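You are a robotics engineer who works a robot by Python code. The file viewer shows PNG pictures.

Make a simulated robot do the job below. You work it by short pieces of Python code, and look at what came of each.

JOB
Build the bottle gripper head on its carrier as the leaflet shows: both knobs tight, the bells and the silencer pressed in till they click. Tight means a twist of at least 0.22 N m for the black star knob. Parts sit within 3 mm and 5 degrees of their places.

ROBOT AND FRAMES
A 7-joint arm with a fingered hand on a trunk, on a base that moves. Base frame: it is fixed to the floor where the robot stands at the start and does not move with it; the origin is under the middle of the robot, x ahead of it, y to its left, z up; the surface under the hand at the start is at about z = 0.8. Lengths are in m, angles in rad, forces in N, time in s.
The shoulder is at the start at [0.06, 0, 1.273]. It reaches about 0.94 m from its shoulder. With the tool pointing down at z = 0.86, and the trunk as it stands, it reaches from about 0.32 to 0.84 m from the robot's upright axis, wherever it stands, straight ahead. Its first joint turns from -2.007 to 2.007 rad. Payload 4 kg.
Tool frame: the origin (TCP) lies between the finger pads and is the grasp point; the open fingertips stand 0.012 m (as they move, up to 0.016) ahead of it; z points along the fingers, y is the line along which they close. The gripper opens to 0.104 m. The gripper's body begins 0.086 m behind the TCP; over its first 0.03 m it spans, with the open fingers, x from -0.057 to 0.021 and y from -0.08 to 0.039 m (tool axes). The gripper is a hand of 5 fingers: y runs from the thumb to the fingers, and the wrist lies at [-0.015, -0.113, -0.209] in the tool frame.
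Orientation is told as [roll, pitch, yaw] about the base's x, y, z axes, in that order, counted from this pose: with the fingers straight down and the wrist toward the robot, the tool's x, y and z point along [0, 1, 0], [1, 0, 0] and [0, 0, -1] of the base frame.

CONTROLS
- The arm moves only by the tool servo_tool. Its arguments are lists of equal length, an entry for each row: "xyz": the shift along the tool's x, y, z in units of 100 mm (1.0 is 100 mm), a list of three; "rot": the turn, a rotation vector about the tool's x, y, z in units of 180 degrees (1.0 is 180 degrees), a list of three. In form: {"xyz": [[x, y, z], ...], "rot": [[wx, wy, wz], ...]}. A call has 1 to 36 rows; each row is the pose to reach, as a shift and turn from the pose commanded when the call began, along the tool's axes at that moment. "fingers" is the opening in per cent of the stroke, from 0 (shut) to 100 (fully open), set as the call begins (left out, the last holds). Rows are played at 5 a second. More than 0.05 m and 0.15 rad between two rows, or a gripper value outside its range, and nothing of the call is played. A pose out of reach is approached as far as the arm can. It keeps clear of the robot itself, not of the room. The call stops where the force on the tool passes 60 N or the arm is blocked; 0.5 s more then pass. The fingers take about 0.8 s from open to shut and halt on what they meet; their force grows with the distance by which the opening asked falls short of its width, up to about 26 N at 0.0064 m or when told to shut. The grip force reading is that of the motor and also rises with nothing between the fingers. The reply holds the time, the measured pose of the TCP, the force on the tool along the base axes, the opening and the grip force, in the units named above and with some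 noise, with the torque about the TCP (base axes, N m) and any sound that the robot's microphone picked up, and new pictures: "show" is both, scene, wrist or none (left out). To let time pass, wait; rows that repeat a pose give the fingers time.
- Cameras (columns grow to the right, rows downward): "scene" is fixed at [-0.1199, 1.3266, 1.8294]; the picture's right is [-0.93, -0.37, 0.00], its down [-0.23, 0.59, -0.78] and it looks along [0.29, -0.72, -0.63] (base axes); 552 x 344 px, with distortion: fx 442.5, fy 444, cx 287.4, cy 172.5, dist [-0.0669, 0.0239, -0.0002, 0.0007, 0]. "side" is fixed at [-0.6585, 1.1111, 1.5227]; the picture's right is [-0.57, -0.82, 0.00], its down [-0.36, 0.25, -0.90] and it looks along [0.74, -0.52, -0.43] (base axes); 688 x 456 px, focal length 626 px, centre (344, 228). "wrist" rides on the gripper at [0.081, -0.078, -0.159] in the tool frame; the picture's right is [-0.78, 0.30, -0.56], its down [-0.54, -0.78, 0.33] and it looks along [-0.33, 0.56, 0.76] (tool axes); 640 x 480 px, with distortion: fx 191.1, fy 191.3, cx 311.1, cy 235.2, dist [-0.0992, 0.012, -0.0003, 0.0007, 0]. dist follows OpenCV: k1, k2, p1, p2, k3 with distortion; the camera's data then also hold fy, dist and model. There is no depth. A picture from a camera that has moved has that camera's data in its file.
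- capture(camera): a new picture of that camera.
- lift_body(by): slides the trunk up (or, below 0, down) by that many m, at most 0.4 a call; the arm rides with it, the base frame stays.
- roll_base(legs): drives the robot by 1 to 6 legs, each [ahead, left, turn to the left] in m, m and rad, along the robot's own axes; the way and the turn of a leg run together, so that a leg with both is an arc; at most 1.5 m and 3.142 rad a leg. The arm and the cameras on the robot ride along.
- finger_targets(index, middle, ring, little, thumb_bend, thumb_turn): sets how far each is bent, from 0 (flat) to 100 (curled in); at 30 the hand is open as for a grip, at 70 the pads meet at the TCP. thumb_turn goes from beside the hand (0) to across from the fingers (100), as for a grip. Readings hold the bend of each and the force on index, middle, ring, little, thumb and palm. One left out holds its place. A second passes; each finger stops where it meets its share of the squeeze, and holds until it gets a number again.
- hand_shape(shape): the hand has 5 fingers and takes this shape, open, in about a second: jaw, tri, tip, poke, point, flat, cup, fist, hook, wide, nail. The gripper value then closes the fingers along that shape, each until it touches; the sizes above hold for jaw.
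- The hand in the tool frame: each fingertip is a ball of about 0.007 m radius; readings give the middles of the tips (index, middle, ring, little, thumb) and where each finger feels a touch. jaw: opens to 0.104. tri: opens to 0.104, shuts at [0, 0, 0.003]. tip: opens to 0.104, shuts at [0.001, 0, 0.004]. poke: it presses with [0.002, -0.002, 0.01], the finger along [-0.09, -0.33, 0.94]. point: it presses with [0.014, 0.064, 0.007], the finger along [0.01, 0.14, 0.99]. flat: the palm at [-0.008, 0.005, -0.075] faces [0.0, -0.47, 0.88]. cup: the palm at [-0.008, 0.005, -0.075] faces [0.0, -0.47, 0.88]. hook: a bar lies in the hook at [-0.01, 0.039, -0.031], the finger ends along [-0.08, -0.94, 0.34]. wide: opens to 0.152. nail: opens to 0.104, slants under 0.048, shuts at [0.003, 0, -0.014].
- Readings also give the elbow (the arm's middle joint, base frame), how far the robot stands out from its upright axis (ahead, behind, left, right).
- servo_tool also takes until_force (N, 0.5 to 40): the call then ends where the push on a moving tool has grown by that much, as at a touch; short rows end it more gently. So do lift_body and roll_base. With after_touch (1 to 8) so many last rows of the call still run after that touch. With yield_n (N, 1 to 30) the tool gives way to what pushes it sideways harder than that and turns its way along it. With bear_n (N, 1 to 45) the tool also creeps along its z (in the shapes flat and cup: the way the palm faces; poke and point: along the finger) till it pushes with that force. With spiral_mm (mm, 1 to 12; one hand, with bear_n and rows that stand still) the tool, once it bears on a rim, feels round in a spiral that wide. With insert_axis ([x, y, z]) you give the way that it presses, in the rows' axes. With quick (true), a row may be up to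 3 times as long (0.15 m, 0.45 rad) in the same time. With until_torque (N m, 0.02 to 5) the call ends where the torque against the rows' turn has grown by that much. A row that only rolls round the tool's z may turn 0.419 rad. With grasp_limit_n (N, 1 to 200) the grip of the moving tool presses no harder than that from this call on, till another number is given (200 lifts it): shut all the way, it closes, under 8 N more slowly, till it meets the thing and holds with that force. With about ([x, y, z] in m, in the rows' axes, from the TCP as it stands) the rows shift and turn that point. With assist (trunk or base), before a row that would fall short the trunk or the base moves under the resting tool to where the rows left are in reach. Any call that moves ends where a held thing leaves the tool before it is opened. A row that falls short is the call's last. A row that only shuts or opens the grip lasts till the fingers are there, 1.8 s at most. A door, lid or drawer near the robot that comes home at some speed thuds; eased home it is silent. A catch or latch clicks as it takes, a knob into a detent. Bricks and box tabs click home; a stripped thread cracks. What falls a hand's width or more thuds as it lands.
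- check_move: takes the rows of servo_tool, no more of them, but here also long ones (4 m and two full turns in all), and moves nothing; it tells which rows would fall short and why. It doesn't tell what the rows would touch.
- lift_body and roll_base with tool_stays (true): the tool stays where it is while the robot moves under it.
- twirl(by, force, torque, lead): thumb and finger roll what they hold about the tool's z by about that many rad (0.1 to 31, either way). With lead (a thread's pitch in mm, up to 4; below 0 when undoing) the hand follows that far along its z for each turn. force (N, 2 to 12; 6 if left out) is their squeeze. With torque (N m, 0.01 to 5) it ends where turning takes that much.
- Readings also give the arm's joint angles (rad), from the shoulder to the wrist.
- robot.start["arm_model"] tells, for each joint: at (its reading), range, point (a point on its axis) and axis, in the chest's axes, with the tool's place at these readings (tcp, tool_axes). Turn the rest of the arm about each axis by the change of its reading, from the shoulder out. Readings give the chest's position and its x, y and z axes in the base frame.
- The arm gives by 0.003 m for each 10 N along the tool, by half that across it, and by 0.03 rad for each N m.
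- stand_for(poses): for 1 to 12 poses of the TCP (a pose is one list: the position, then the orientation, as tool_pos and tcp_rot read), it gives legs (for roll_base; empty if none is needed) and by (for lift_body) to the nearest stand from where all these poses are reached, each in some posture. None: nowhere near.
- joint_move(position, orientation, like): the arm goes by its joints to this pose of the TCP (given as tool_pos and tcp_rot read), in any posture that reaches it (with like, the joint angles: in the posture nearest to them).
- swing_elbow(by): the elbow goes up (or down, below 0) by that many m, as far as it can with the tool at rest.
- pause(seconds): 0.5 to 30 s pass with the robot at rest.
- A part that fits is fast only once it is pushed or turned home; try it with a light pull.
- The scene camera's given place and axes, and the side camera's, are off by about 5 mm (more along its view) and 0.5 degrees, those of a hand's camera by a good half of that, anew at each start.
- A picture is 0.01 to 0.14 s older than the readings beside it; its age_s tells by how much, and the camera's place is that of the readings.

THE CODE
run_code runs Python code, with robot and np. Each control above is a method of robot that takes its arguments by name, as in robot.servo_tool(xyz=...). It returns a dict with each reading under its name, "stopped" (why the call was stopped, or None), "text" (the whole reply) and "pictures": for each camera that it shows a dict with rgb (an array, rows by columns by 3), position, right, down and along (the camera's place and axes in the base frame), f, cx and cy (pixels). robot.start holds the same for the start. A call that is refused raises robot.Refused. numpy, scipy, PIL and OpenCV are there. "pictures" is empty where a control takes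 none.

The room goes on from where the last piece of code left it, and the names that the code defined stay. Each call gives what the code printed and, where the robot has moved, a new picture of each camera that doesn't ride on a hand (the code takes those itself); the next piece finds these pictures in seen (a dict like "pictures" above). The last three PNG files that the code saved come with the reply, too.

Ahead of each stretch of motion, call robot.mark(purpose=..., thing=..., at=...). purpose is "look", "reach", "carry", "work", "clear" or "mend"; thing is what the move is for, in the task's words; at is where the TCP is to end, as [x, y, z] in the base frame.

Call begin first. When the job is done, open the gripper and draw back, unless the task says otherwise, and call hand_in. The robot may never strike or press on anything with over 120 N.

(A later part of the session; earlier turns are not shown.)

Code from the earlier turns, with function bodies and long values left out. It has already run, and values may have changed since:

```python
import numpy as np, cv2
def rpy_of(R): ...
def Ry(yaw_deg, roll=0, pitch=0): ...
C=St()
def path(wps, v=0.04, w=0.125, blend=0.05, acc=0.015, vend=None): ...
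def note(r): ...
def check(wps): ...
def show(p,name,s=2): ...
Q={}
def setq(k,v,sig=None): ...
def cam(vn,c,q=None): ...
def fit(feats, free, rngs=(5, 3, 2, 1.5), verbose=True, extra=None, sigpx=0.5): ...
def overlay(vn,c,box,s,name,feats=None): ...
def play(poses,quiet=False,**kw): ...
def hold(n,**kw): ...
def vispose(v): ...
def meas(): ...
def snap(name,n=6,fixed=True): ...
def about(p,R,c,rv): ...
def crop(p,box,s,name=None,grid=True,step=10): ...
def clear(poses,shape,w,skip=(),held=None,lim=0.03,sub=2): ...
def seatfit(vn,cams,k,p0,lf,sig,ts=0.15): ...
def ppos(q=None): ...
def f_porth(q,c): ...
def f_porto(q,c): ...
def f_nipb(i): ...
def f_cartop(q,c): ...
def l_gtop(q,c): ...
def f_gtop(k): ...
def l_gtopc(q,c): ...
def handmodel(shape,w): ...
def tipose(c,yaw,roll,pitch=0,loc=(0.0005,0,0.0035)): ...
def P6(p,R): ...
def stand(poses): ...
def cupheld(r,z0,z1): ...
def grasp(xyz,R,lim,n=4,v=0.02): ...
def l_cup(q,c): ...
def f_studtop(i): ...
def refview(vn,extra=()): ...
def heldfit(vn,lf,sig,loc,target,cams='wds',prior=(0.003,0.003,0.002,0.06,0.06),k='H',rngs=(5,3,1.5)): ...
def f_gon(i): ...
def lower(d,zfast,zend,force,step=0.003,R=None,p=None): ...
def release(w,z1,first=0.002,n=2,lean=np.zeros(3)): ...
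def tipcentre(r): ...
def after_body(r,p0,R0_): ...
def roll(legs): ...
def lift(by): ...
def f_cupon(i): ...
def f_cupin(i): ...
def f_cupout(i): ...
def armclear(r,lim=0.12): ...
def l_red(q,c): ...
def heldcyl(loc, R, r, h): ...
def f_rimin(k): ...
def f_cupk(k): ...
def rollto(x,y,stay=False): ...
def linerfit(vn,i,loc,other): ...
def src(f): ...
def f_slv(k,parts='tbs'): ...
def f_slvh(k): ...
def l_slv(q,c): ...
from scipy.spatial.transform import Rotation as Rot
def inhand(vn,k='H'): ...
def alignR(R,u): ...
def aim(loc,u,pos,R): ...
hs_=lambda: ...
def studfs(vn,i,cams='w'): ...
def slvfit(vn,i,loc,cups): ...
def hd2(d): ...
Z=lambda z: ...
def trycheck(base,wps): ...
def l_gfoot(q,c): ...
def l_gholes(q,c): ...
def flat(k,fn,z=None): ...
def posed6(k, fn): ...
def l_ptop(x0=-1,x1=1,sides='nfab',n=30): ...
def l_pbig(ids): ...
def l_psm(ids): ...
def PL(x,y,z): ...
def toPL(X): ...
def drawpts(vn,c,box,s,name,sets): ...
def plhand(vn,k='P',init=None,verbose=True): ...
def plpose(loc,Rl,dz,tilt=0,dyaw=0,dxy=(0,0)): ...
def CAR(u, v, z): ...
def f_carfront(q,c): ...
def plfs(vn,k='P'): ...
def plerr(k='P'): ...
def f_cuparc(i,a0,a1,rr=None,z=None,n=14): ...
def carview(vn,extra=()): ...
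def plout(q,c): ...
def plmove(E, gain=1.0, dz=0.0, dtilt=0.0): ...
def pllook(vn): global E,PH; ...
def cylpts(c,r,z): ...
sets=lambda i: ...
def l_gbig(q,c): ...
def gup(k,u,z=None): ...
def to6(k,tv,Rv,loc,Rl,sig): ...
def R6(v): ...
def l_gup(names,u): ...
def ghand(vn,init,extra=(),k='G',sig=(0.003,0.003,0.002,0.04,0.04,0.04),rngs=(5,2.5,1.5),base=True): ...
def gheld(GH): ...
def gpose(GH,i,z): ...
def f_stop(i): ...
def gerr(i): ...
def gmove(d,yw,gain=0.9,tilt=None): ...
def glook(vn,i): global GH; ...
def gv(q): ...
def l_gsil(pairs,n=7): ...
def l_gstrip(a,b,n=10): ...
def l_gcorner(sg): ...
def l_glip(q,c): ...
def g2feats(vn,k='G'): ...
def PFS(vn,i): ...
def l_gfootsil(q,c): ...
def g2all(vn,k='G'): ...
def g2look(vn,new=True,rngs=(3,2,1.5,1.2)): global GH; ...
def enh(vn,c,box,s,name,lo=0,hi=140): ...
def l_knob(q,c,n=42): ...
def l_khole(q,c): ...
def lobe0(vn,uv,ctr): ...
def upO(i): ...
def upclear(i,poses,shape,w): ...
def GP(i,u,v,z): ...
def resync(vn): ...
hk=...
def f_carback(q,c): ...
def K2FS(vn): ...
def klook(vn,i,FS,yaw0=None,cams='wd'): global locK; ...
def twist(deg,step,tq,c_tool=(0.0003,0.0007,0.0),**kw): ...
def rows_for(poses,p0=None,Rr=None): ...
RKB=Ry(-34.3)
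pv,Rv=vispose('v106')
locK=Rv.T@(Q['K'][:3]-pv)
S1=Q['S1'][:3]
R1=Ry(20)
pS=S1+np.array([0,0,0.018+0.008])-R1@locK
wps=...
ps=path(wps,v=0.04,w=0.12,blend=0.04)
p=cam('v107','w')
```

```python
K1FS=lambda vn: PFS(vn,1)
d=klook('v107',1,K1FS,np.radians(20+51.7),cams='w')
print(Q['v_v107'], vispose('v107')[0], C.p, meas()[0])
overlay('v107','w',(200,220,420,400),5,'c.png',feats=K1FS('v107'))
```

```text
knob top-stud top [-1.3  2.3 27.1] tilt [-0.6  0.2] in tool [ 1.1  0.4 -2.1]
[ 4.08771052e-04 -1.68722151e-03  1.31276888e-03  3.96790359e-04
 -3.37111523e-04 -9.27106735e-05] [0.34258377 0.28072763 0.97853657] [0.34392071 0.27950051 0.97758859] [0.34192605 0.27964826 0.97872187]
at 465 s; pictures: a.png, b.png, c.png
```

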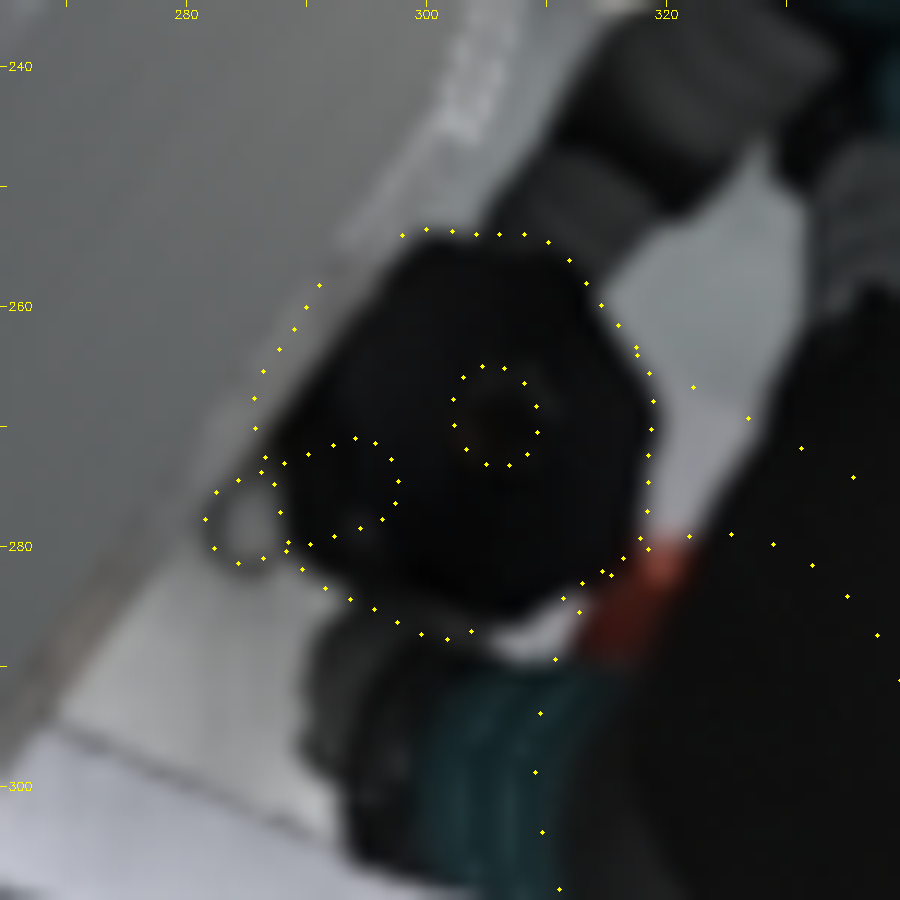

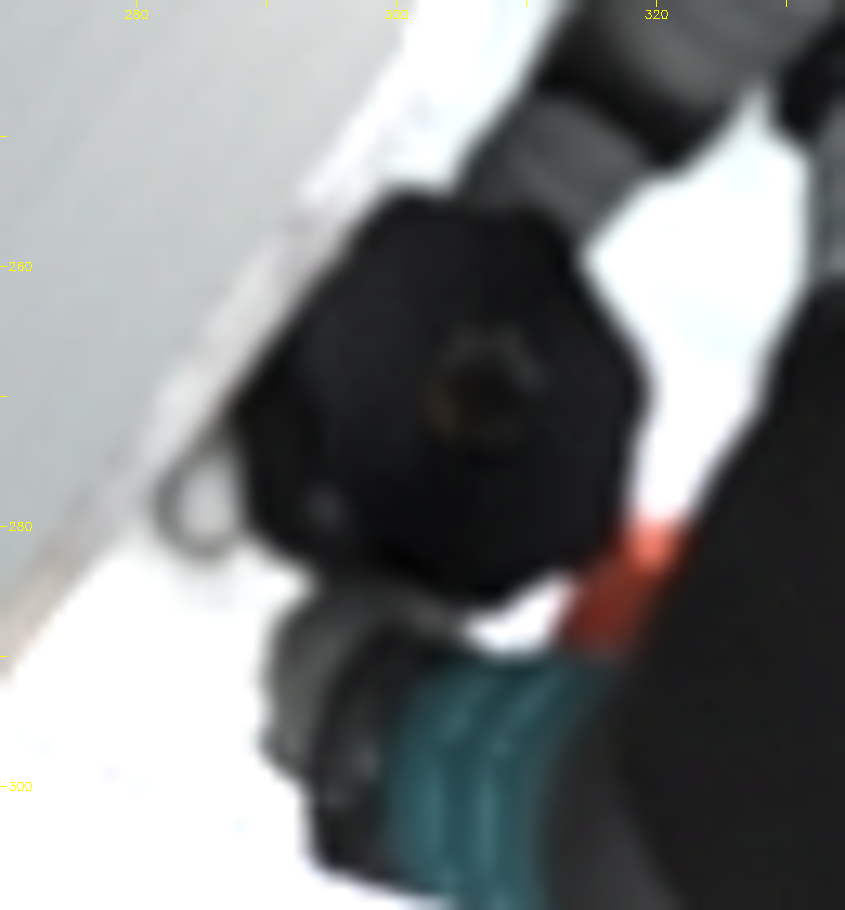

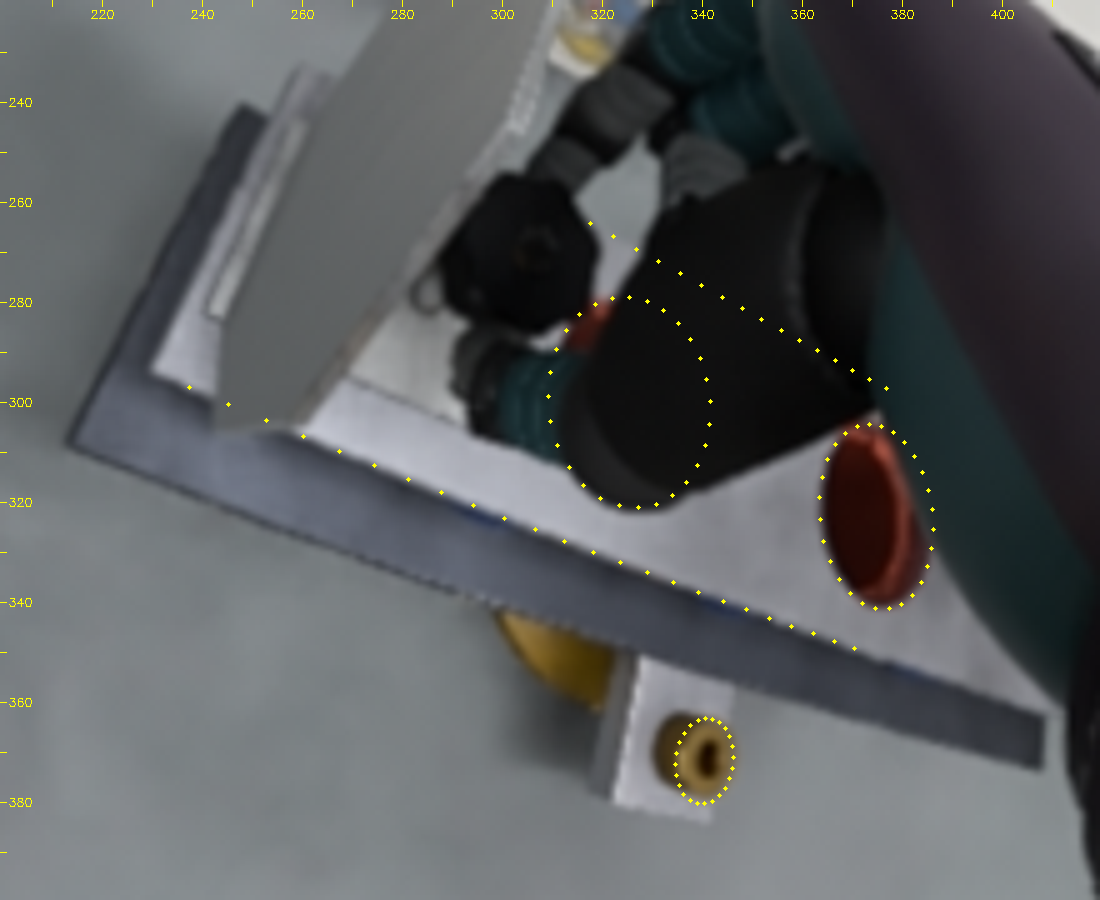

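```python
xy=C.p[:2]+np.array([0.0010,-0.0010])
zs=[0.975,0.9725]+list(np.arange(0.970,0.9455,-0.002))
ps=[(np.r_[xy,z],C.R.copy()) for z in zs]
r=play(ps,until_force=3)
snap('v108')
d=klook('v108',1,K1FS,np.radians(20+51.7),cams='w')
print(vispose('v108')[0]-S1, C.p, meas()[0])
```

```text
t 468.8 pos [0.3447, 0.2785, 0.9506] cam [0.3438, 0.2779, 0.9499] rot [-0.001, 0.003, 0.348] F [2.8, 0.9, 1.6] T [0.03, -0.05, -0.02] w 0.0286 gf 8.9 [9.1, 0.0, 0.0, 0.0, 6.6, 0.1] STOP: stopped in row 15: the force on the tool changed by as much as was asked; the commanded pose now lies on the row's line, as far along as the tool got
    ['touch: [[0.0001, 0.016, 0.0044], -, -, -, [0.0015, -0.0172, 0.0021]]']
knob top-stud top [ 0.3  0.6 -1.4] tilt [-1.6 -0.1] in tool [ 1.5  0.3 -2.2]
[ 0.00054877 -0.00093131 -0.00360772] [0.34492071 0.27850051 0.9504    ] [0.34442213 0.27832254 0.9504013 ]
at 469 s; pictures: scene, side, a.png, c.png, b.png
```

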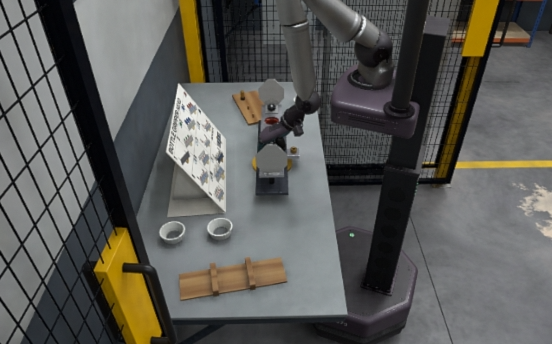

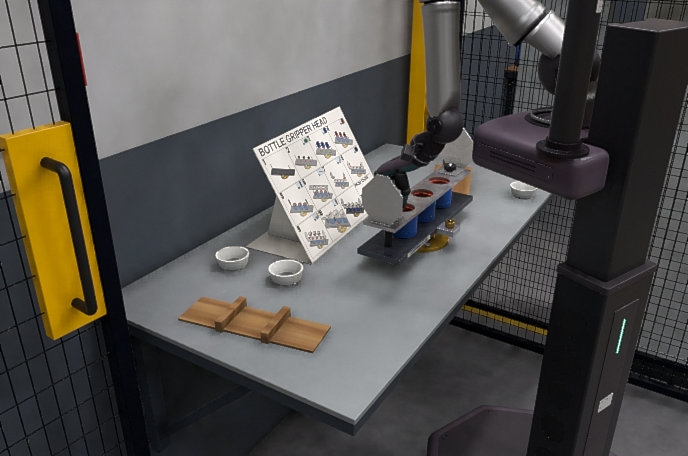

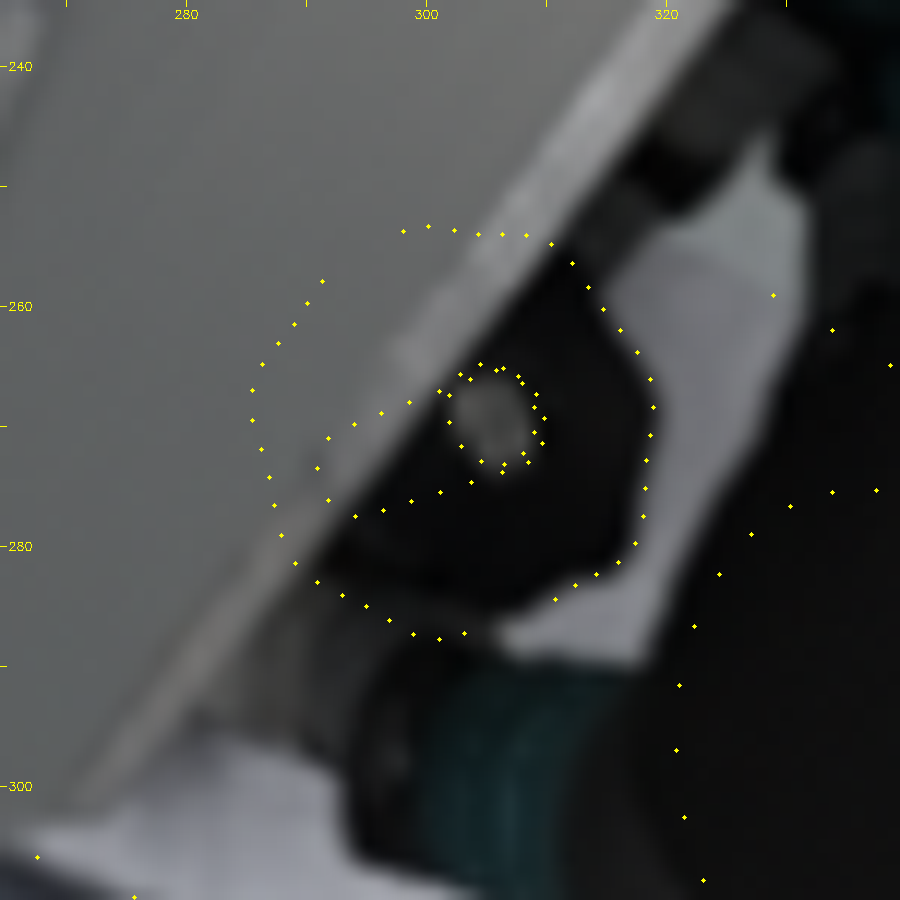

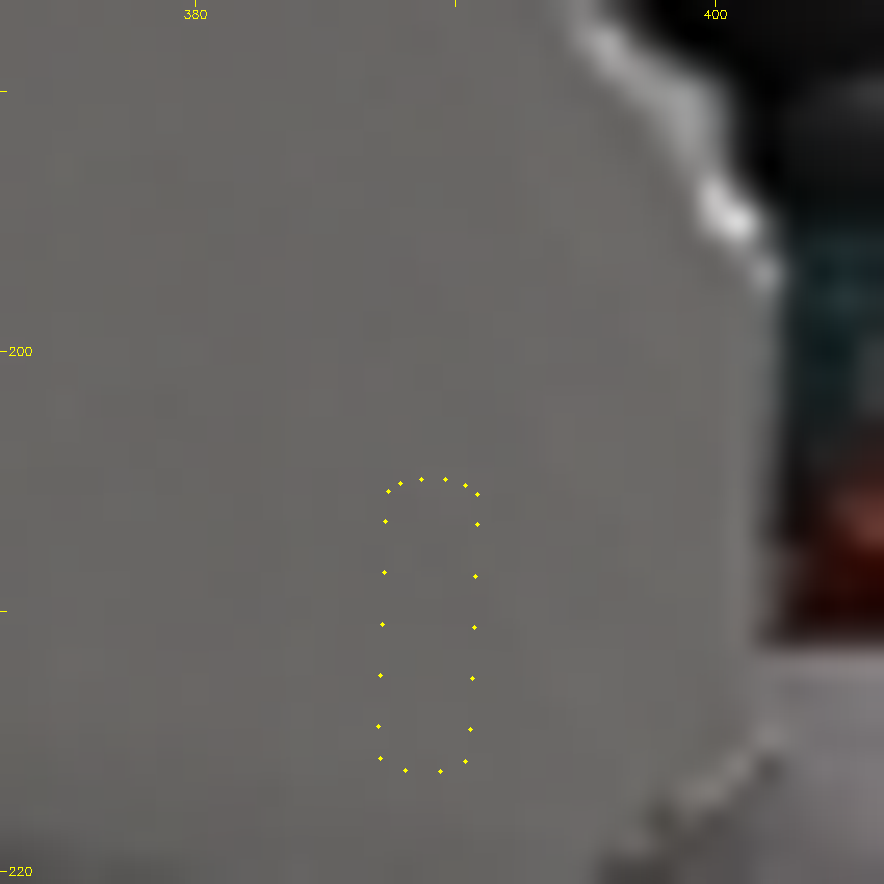

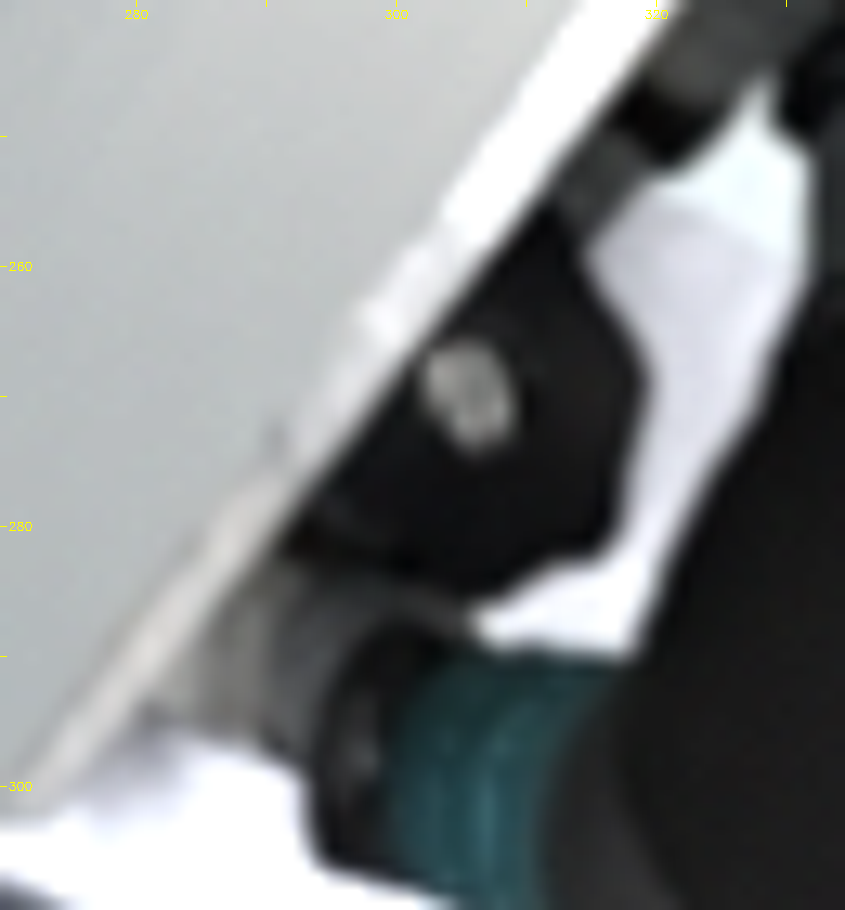

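```python
robot.mark(purpose='work',thing='black star knob (left stud)',at=[0.344,0.279,0.946])
r=robot.twirl(by=22,lead=1.25,force=6,torque=0.09)
print(r['text'])
note(r)
snap('v109')
print(klook('v109',1,K1FS,0.3,cams='w'))
```

```text
t: 524.2
tool_pos: [0.3429, 0.2776, 0.9455]
tcp_rot: [-0.001, 0.002, 0.35]
force: [0.6, -1.0, -0.1]
wrist_torque: [0.03, -0.02, 0.02]
gripper_width: 0.0364
finger_force: 0.0
shape: tip
bend: [56.0, 95.0, 98.0, 99.0, 55.0, 100.0]
finger forces: [0.0, 0.0, 0.0, 0.0, 0.0, 0.1]
fingertips: [[0.0, 0.0243, 0.0045], [-0.0097, -0.0035, -0.0508], [-0.0249, -0.0063, -0.0595], [-0.0369, -0.0066, -0.0663], [-0.001, -0.0265, 0.0029]]
joint angles: [-0.63, 0.899, 0.248, 2.379, 0.576, -0.845, -0.164]
elbow: [0.3165, 0.205, 1.4977]
trunk travel left (down, up): [-0.859, 0.131]
robot x, y, heading: [0.0375, 0.0419, 0.01]
stands out: [0.361, 0.276, 0.276, 0.276]
chest position: [0.0385, 0.0438, 1.2786]
chest axes: [[1.0, 0.0067, -0.001], [-0.0067, 1.0, -0.0015], [0.001, 0.0016, 1.0]]
fingers rolled: 19.495
strokes: 28
stopped: the twist at the wrist rose to the torque asked for
knob top-stud top [ 0.3 -0.3 -6.1] tilt [ 1.9 -0.3] in tool [ 1.1  0.9 -2.3]
[ 0.00034286 -0.00030881 -0.00605182]
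at 524 s; pictures: scene, side, a.png, c.png, b.png
```

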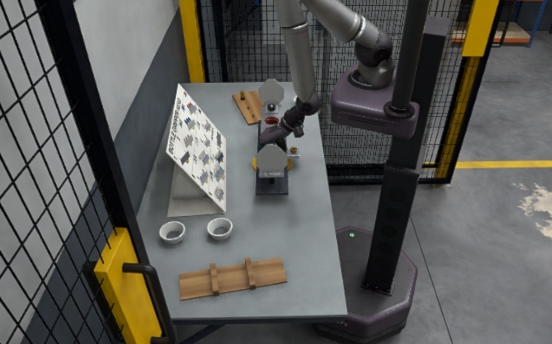

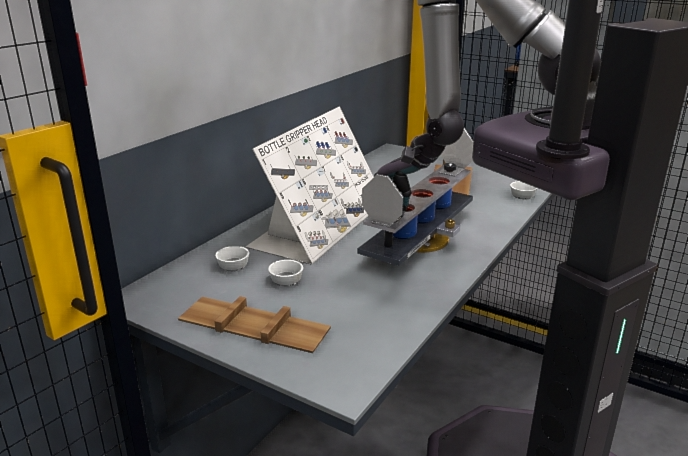

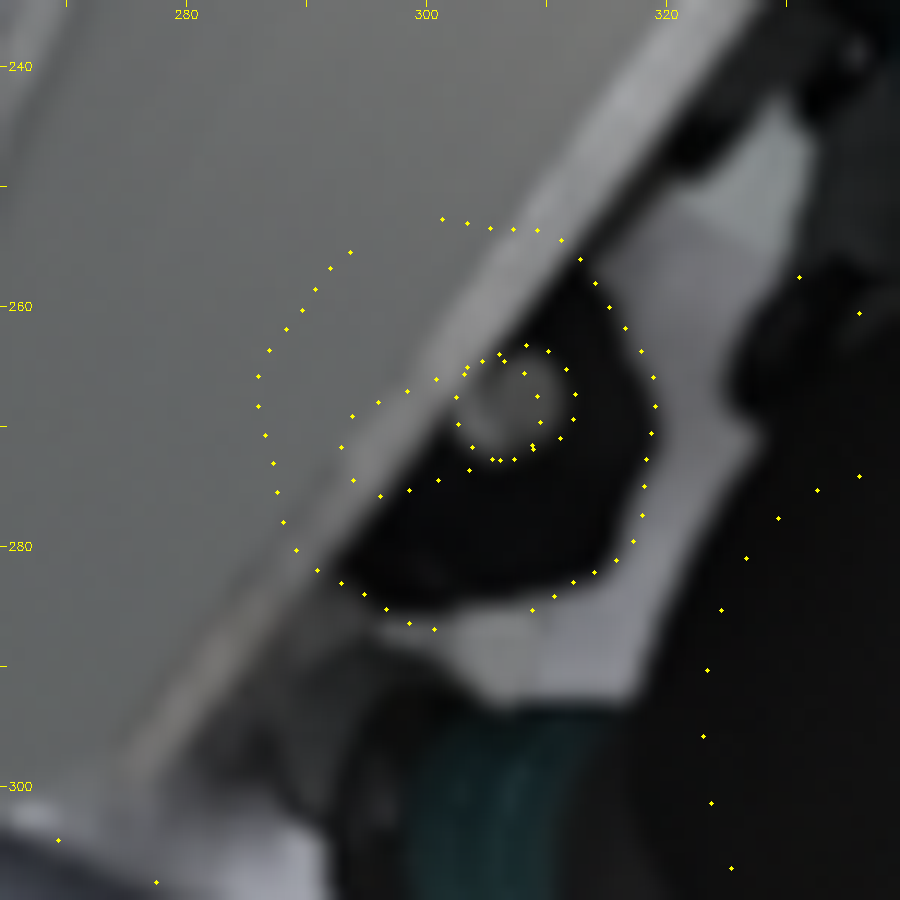

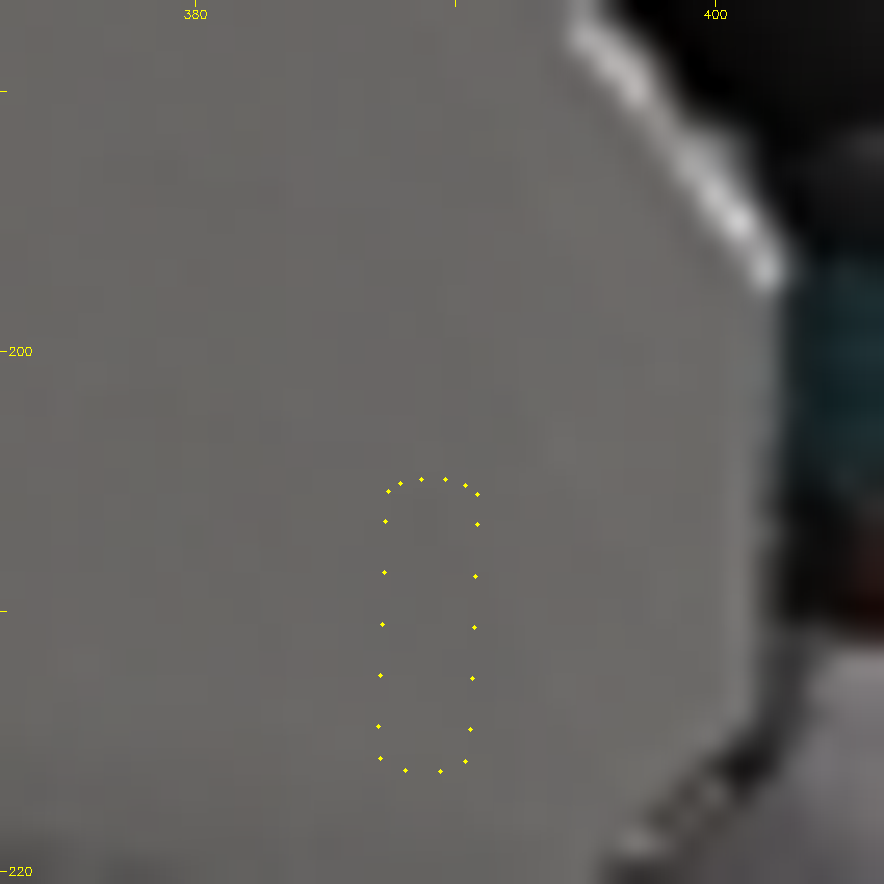

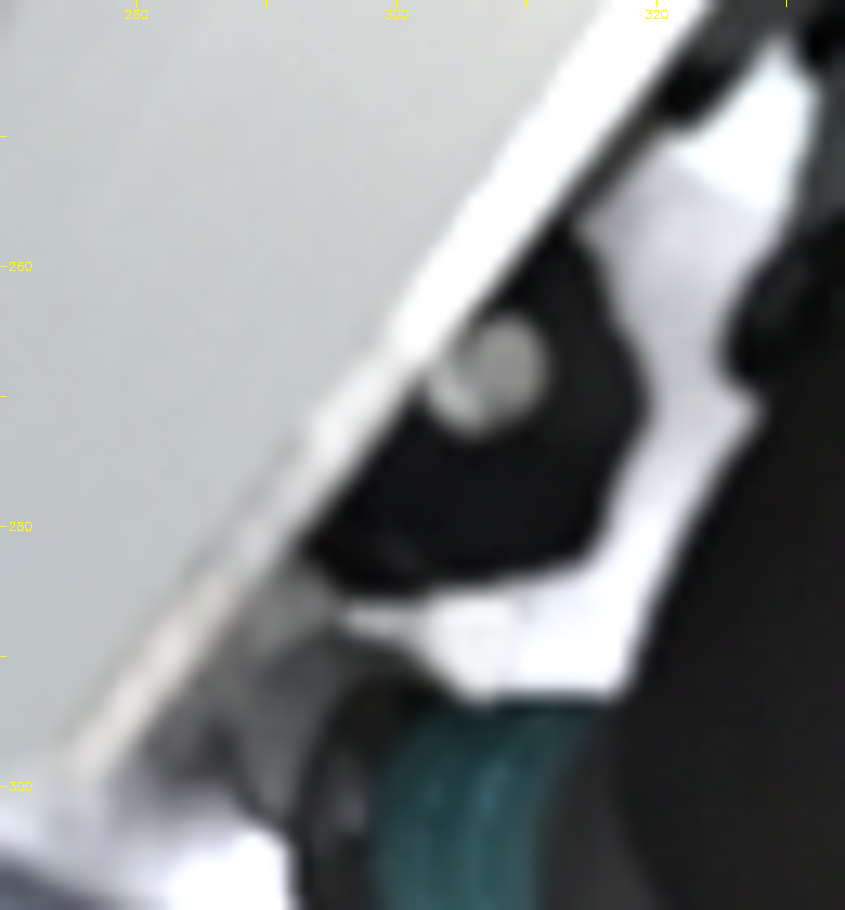

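```python
resync('v109'); print(C.p,np.degrees(rpy_of(C.R)))
ct=(0.0005,0.0005,0)
back=twist(-26,5.2,0,c_tool=ct)
c=C.p+C.R@np.array(ct)
fw=[about(C.p,C.R,c,np.array([0,0,np.radians(a)])) for a in np.linspace(26,-22,9)]
print(upclear(1,back+fw,'tip',0.042), check(back+fw).split('\n')[0])
```

```text
[0.34375545 0.27798222 0.945187  ] [-0.0287454   0.04289313 20.05532277]
(8, 'palm') would fall short: row 11, 12, 13, 14 (row 11: the arm would meet the robot's body; short by 0.0 m and 0.052 rad; another posture of the arm reaches the last pose; with assist the robot looks for a place from which the rows are in reach)
at 524 s; pictures: scene, side
```

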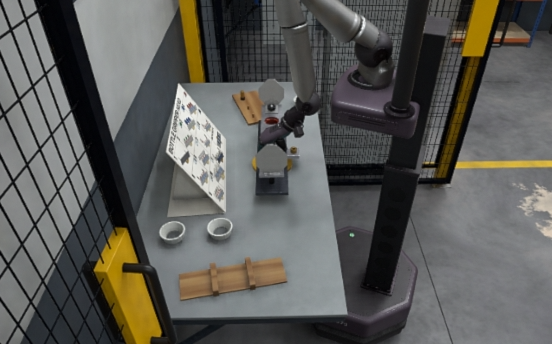

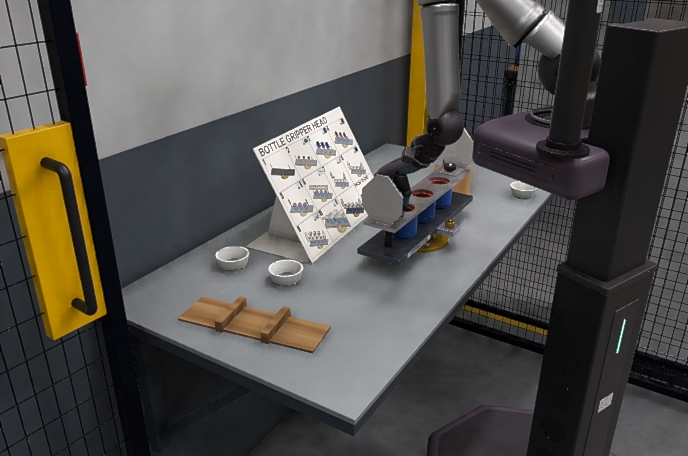

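```python
for a in (0,10,20,26,30,34,38,42):
    p_=about(C.p,C.R,c,np.array([0,0,np.radians(a)]))
    print(20+a, upclear(1,[p_]*2,'tip',0.042), upclear(1,[p_]*2,'tip',0.026), check([p_]).split('\n')[0][:60])
```

```text
20 (21, 'palm') (21, 'palm') every row is in reach
30 (16, 'palm') (16, 'palm') every row is in reach
40 (11, 'palm') (11, 'palm') every row is in reach
46 (8, 'palm') (8, 'palm') every row is in reach
50 (7, 'palm') (7, 'palm') every row is in reach
54 (5, 'palm') (5, 'palm') every row is in reach
58 (4, 'palm') (4, 'palm') every row is in reach
62 (2, 'palm') (2, 'palm') every row is in reach
at 524 s; pictures: scene, side
```

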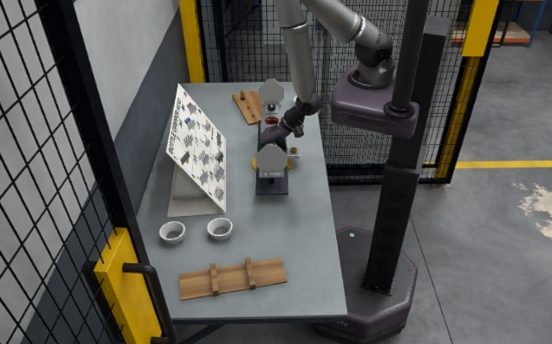

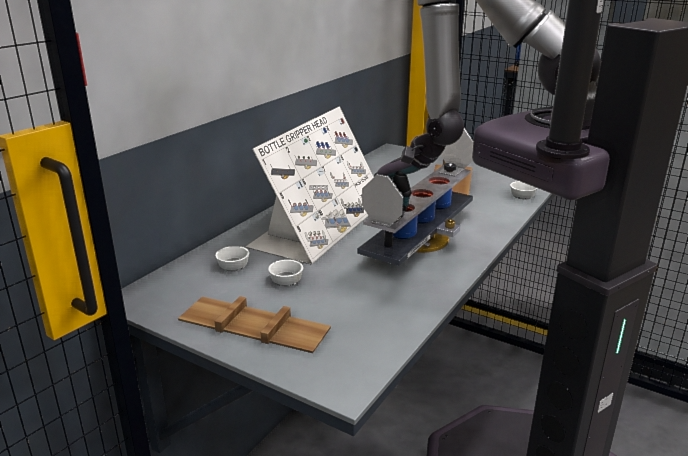

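```python
r=play(back,fingers=42,grasp_limit_n=200)
hold(4,fingers=0,grasp_limit_n=200)
ps=twist(26,1.5,0.3,c_tool=ct)
r=play(ps,until_torque=0.30)
print(r['text'])
```

```text
t 525.7 pos [0.3437, 0.2772, 0.9448] cam [0.3437, 0.2762, 0.9447] rot [0.002, 0.005, 0.803] F [-0.4, -0.4, -0.3] T [0.02, 0.04, 0.02] w 0.0441 gf 0.1 [0.1, 0.0, 0.0, 0.0, 0.0, 0.0]  
t 527.8 pos [0.3462, 0.2773, 0.9441] cam [0.3451, 0.2771, 0.9441] rot [0.002, 0.003, 0.8] F [3.4, -0.5, 0.4] T [0.06, -0.06, 0.0] w 0.0239 gf 25.4 [22.9, 0.1, 0.0, 0.1, 22.3, 0.1]  
    ['mean force: [1.21, -0.36, -0.12]', 'touch: [[0.0008, 0.0149, 0.0042], -, -, -, [0.0002, -0.0158, 0.0017]]']
t 534.5 pos [0.3442, 0.2731, 0.945] cam [0.3447, 0.2727, 0.9454] rot [-0.007, -0.002, 0.355] F [4.4, -10.1, 0.2] T [0.0, 0.0, 0.24] w 0.0225 gf 26.4 [22.1, 0.0, 0.0, 0.1, 27.5, 0.0]  
    ['touch: [[0.0024, 0.0149, 0.0038], -, -, -, [0.0022, -0.0162, 0.0019]]']
t: 534.5
tool_pos: [0.3442, 0.2731, 0.945]
tcp_rot: [-0.007, -0.002, 0.355]
force: [4.4, -10.1, 0.2]
wrist_torque: [0.0, 0.0, 0.24]
gripper_width: 0.0225
finger_force: 26.4
shape: tip
bend: [61.0, 100.0, 100.0, 100.0, 59.0, 100.0]
finger forces: [22.1, 0.0, 0.0, 0.1, 27.5, 0.0]
fingertips: [[0.0014, 0.0181, 0.0039], [-0.0084, -0.0012, -0.06], [-0.0252, -0.0031, -0.0662], [-0.0371, -0.0049, -0.0709], [-0.0003, -0.0207, 0.0023]]
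touch: [[0.0024, 0.0149, 0.0038], -, -, -, [0.0022, -0.0162, 0.0019]]
joint angles: [-0.405, 0.969, 0.456, 2.381, 0.621, -0.962, -0.37]
elbow: [0.3643, 0.1574, 1.4745]
joints allow a turn about the tool's z of: [0.0, -4.712]
trunk travel left (down, up): [-0.859, 0.131]
robot x, y, heading: [0.0376, 0.0419, 0.01]
stands out: [0.409, 0.276, 0.276, 0.276]
chest position: [0.0398, 0.0444, 1.2772]
chest axes: [[1.0, 0.0065, -0.0017], [-0.0065, 1.0, -0.0003], [0.0017, 0.0003, 1.0]]
at 534 s; pictures: scene, side
```

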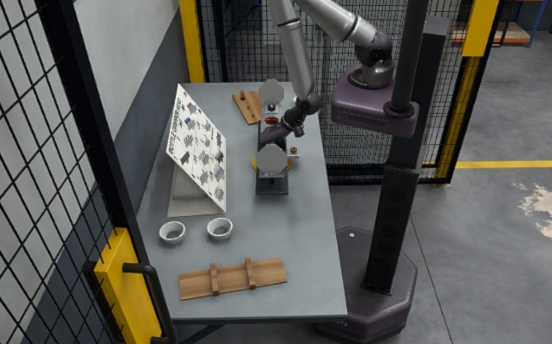

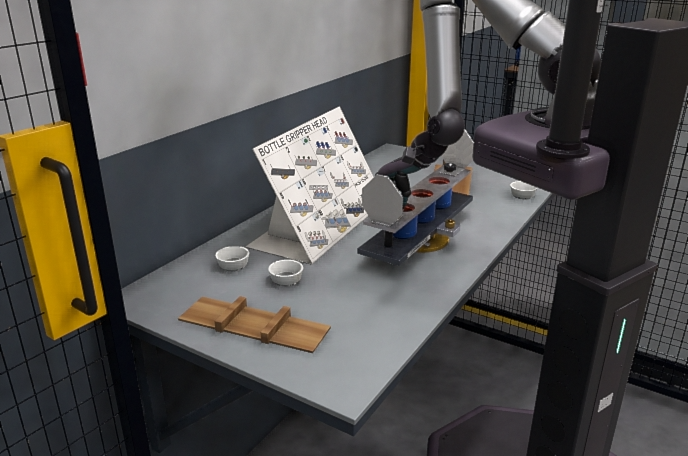

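```python
snap('v110')
print(klook('v110',1,K1FS,0.3,cams='w'))
print(vispose('v110')[0], C.p, meas()[0], Q['v_v110'])
overlay('v110','w',(200,220,420,400),5,'c.png',feats=K1FS('v110'))
```

```text
knob top-stud top [ 0.  -0.9 -6.5] tilt [ 1.2 -0.4] in tool [ 4.8  0.3 -2.3]
[ 2.91236174e-05 -8.89960747e-04 -6.48190200e-03]
[0.34538585 0.27414789 0.94473242] [0.34375545 0.27798222 0.945187  ] [0.34433511 0.27298755 0.94513368] [-0.00055365 -0.00080815  0.00075902  0.00238835 -0.00154862  0.00114041]
at 534 s; pictures: a.png, b.png, c.png
```

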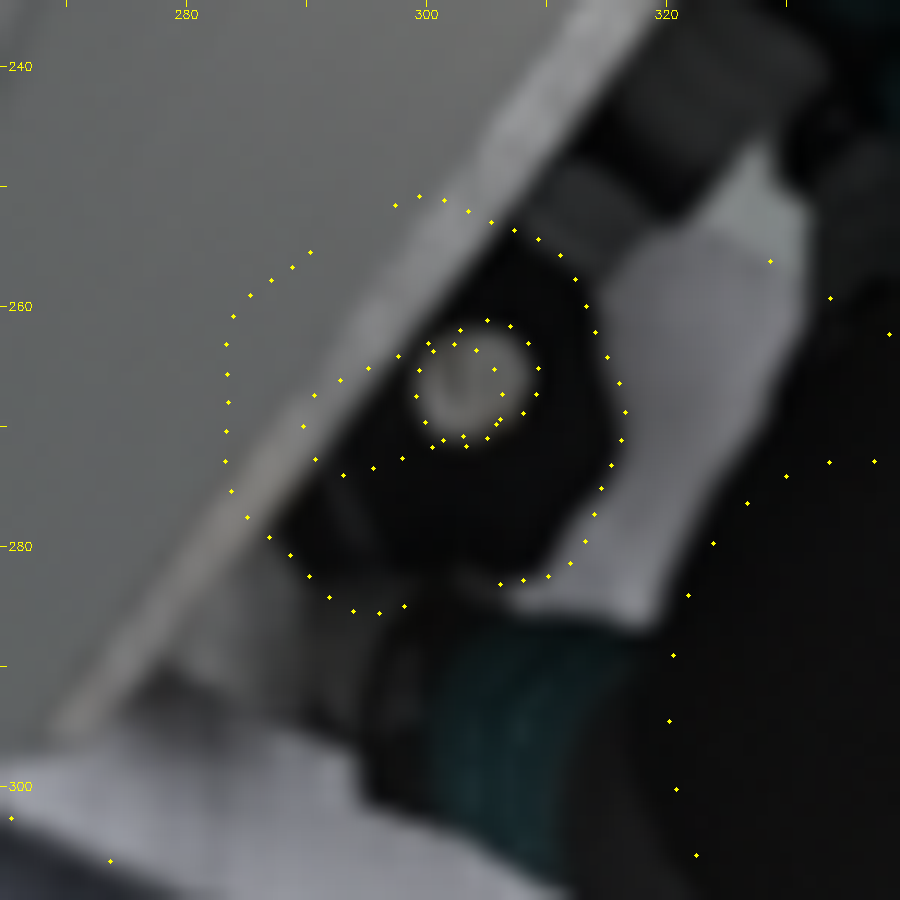

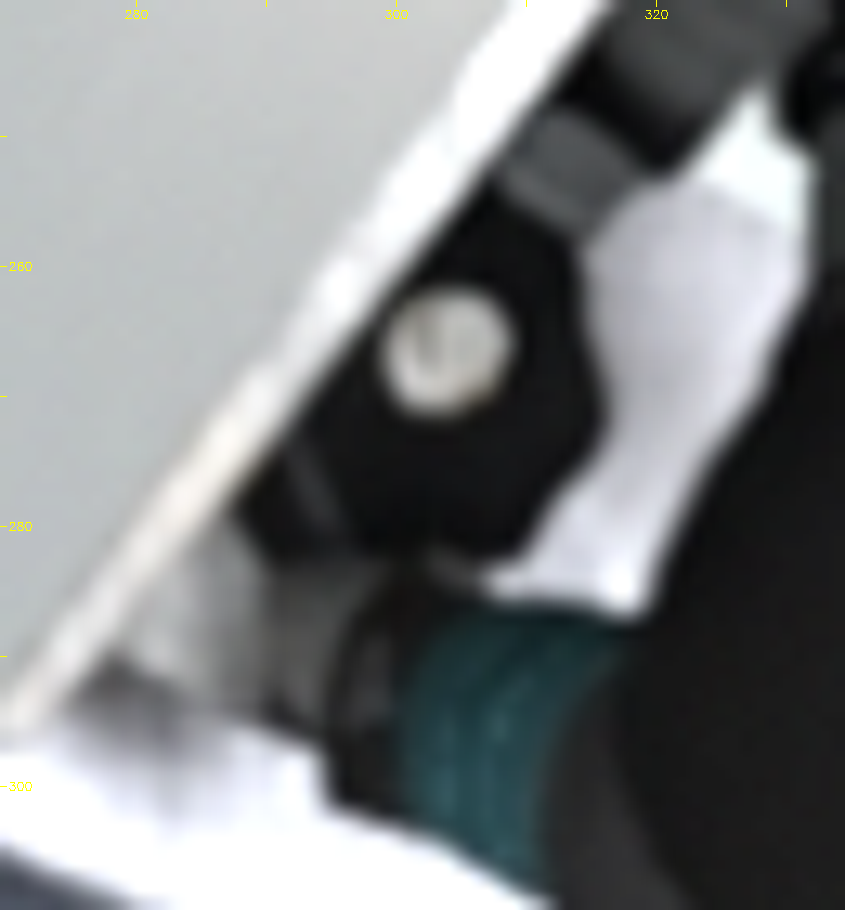

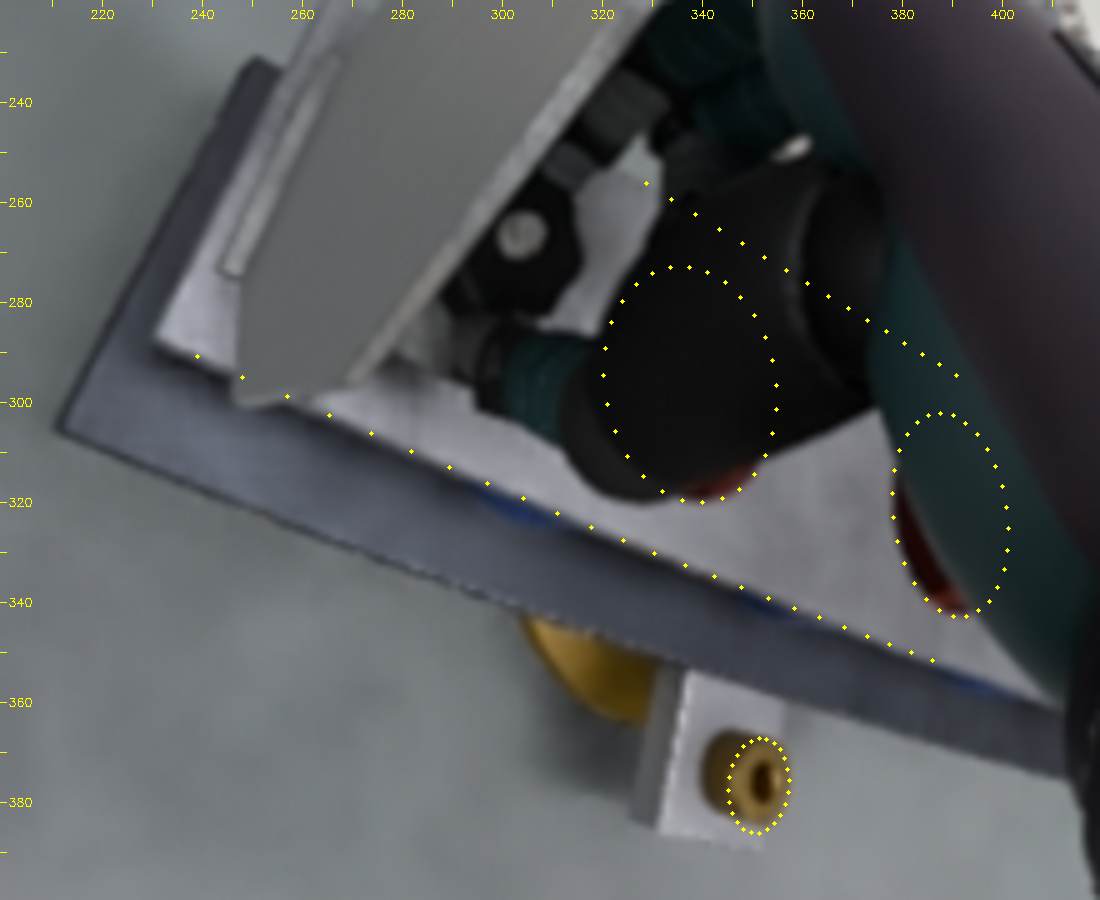

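```python
p0_=C.p.copy(); R0c=C.R.copy()
ps=[(p0_,R0c)]*2+[(p0_+np.array([0,0.0012,0])*(i+1)/5, Rot.from_rotvec([0,0,np.radians(25*(i+1)/5)]).as_matrix()@R0c) for i in range(5)]
r=play(ps,fingers=42)
snap('v111')
print(klook('v111',1,K1FS,0.3,cams='w'))
print(vispose('v111')[0], C.p, meas()[0], Q['v_v111'],Q['K'])
```

```text
t 538.1 pos [0.3426, 0.2776, 0.9458] cam [0.344, 0.2778, 0.9457] rot [-0.007, 0.003, 0.786] F [-0.4, -0.4, 0.6] T [0.0, -0.02, 0.03] w 0.0446 gf 0.1 [0.0, 0.1, 0.0, 0.1, 0.1, 0.0]  
knob top-stud top [-1.2  0.8 -4.6] tilt [-2.5  0. ] in tool [ 2.2  0.6 -2.6]
[-0.00123059  0.0008078  -0.00456931]
[0.34383091 0.27851742 0.94638028] [0.34375545 0.27918222 0.945187  ] [0.3430297  0.27766242 0.94577269] [-0.0001491  -0.00074998 -0.00055041  0.00050179  0.00074959  0.00015682] [ 3.42669447e-01  2.80480439e-01  9.48930692e-01 -4.35794515e-02
  2.70174422e-04  2.27636632e-01]
at 538 s; pictures: scene, side, a.png, c.png, b.png
```

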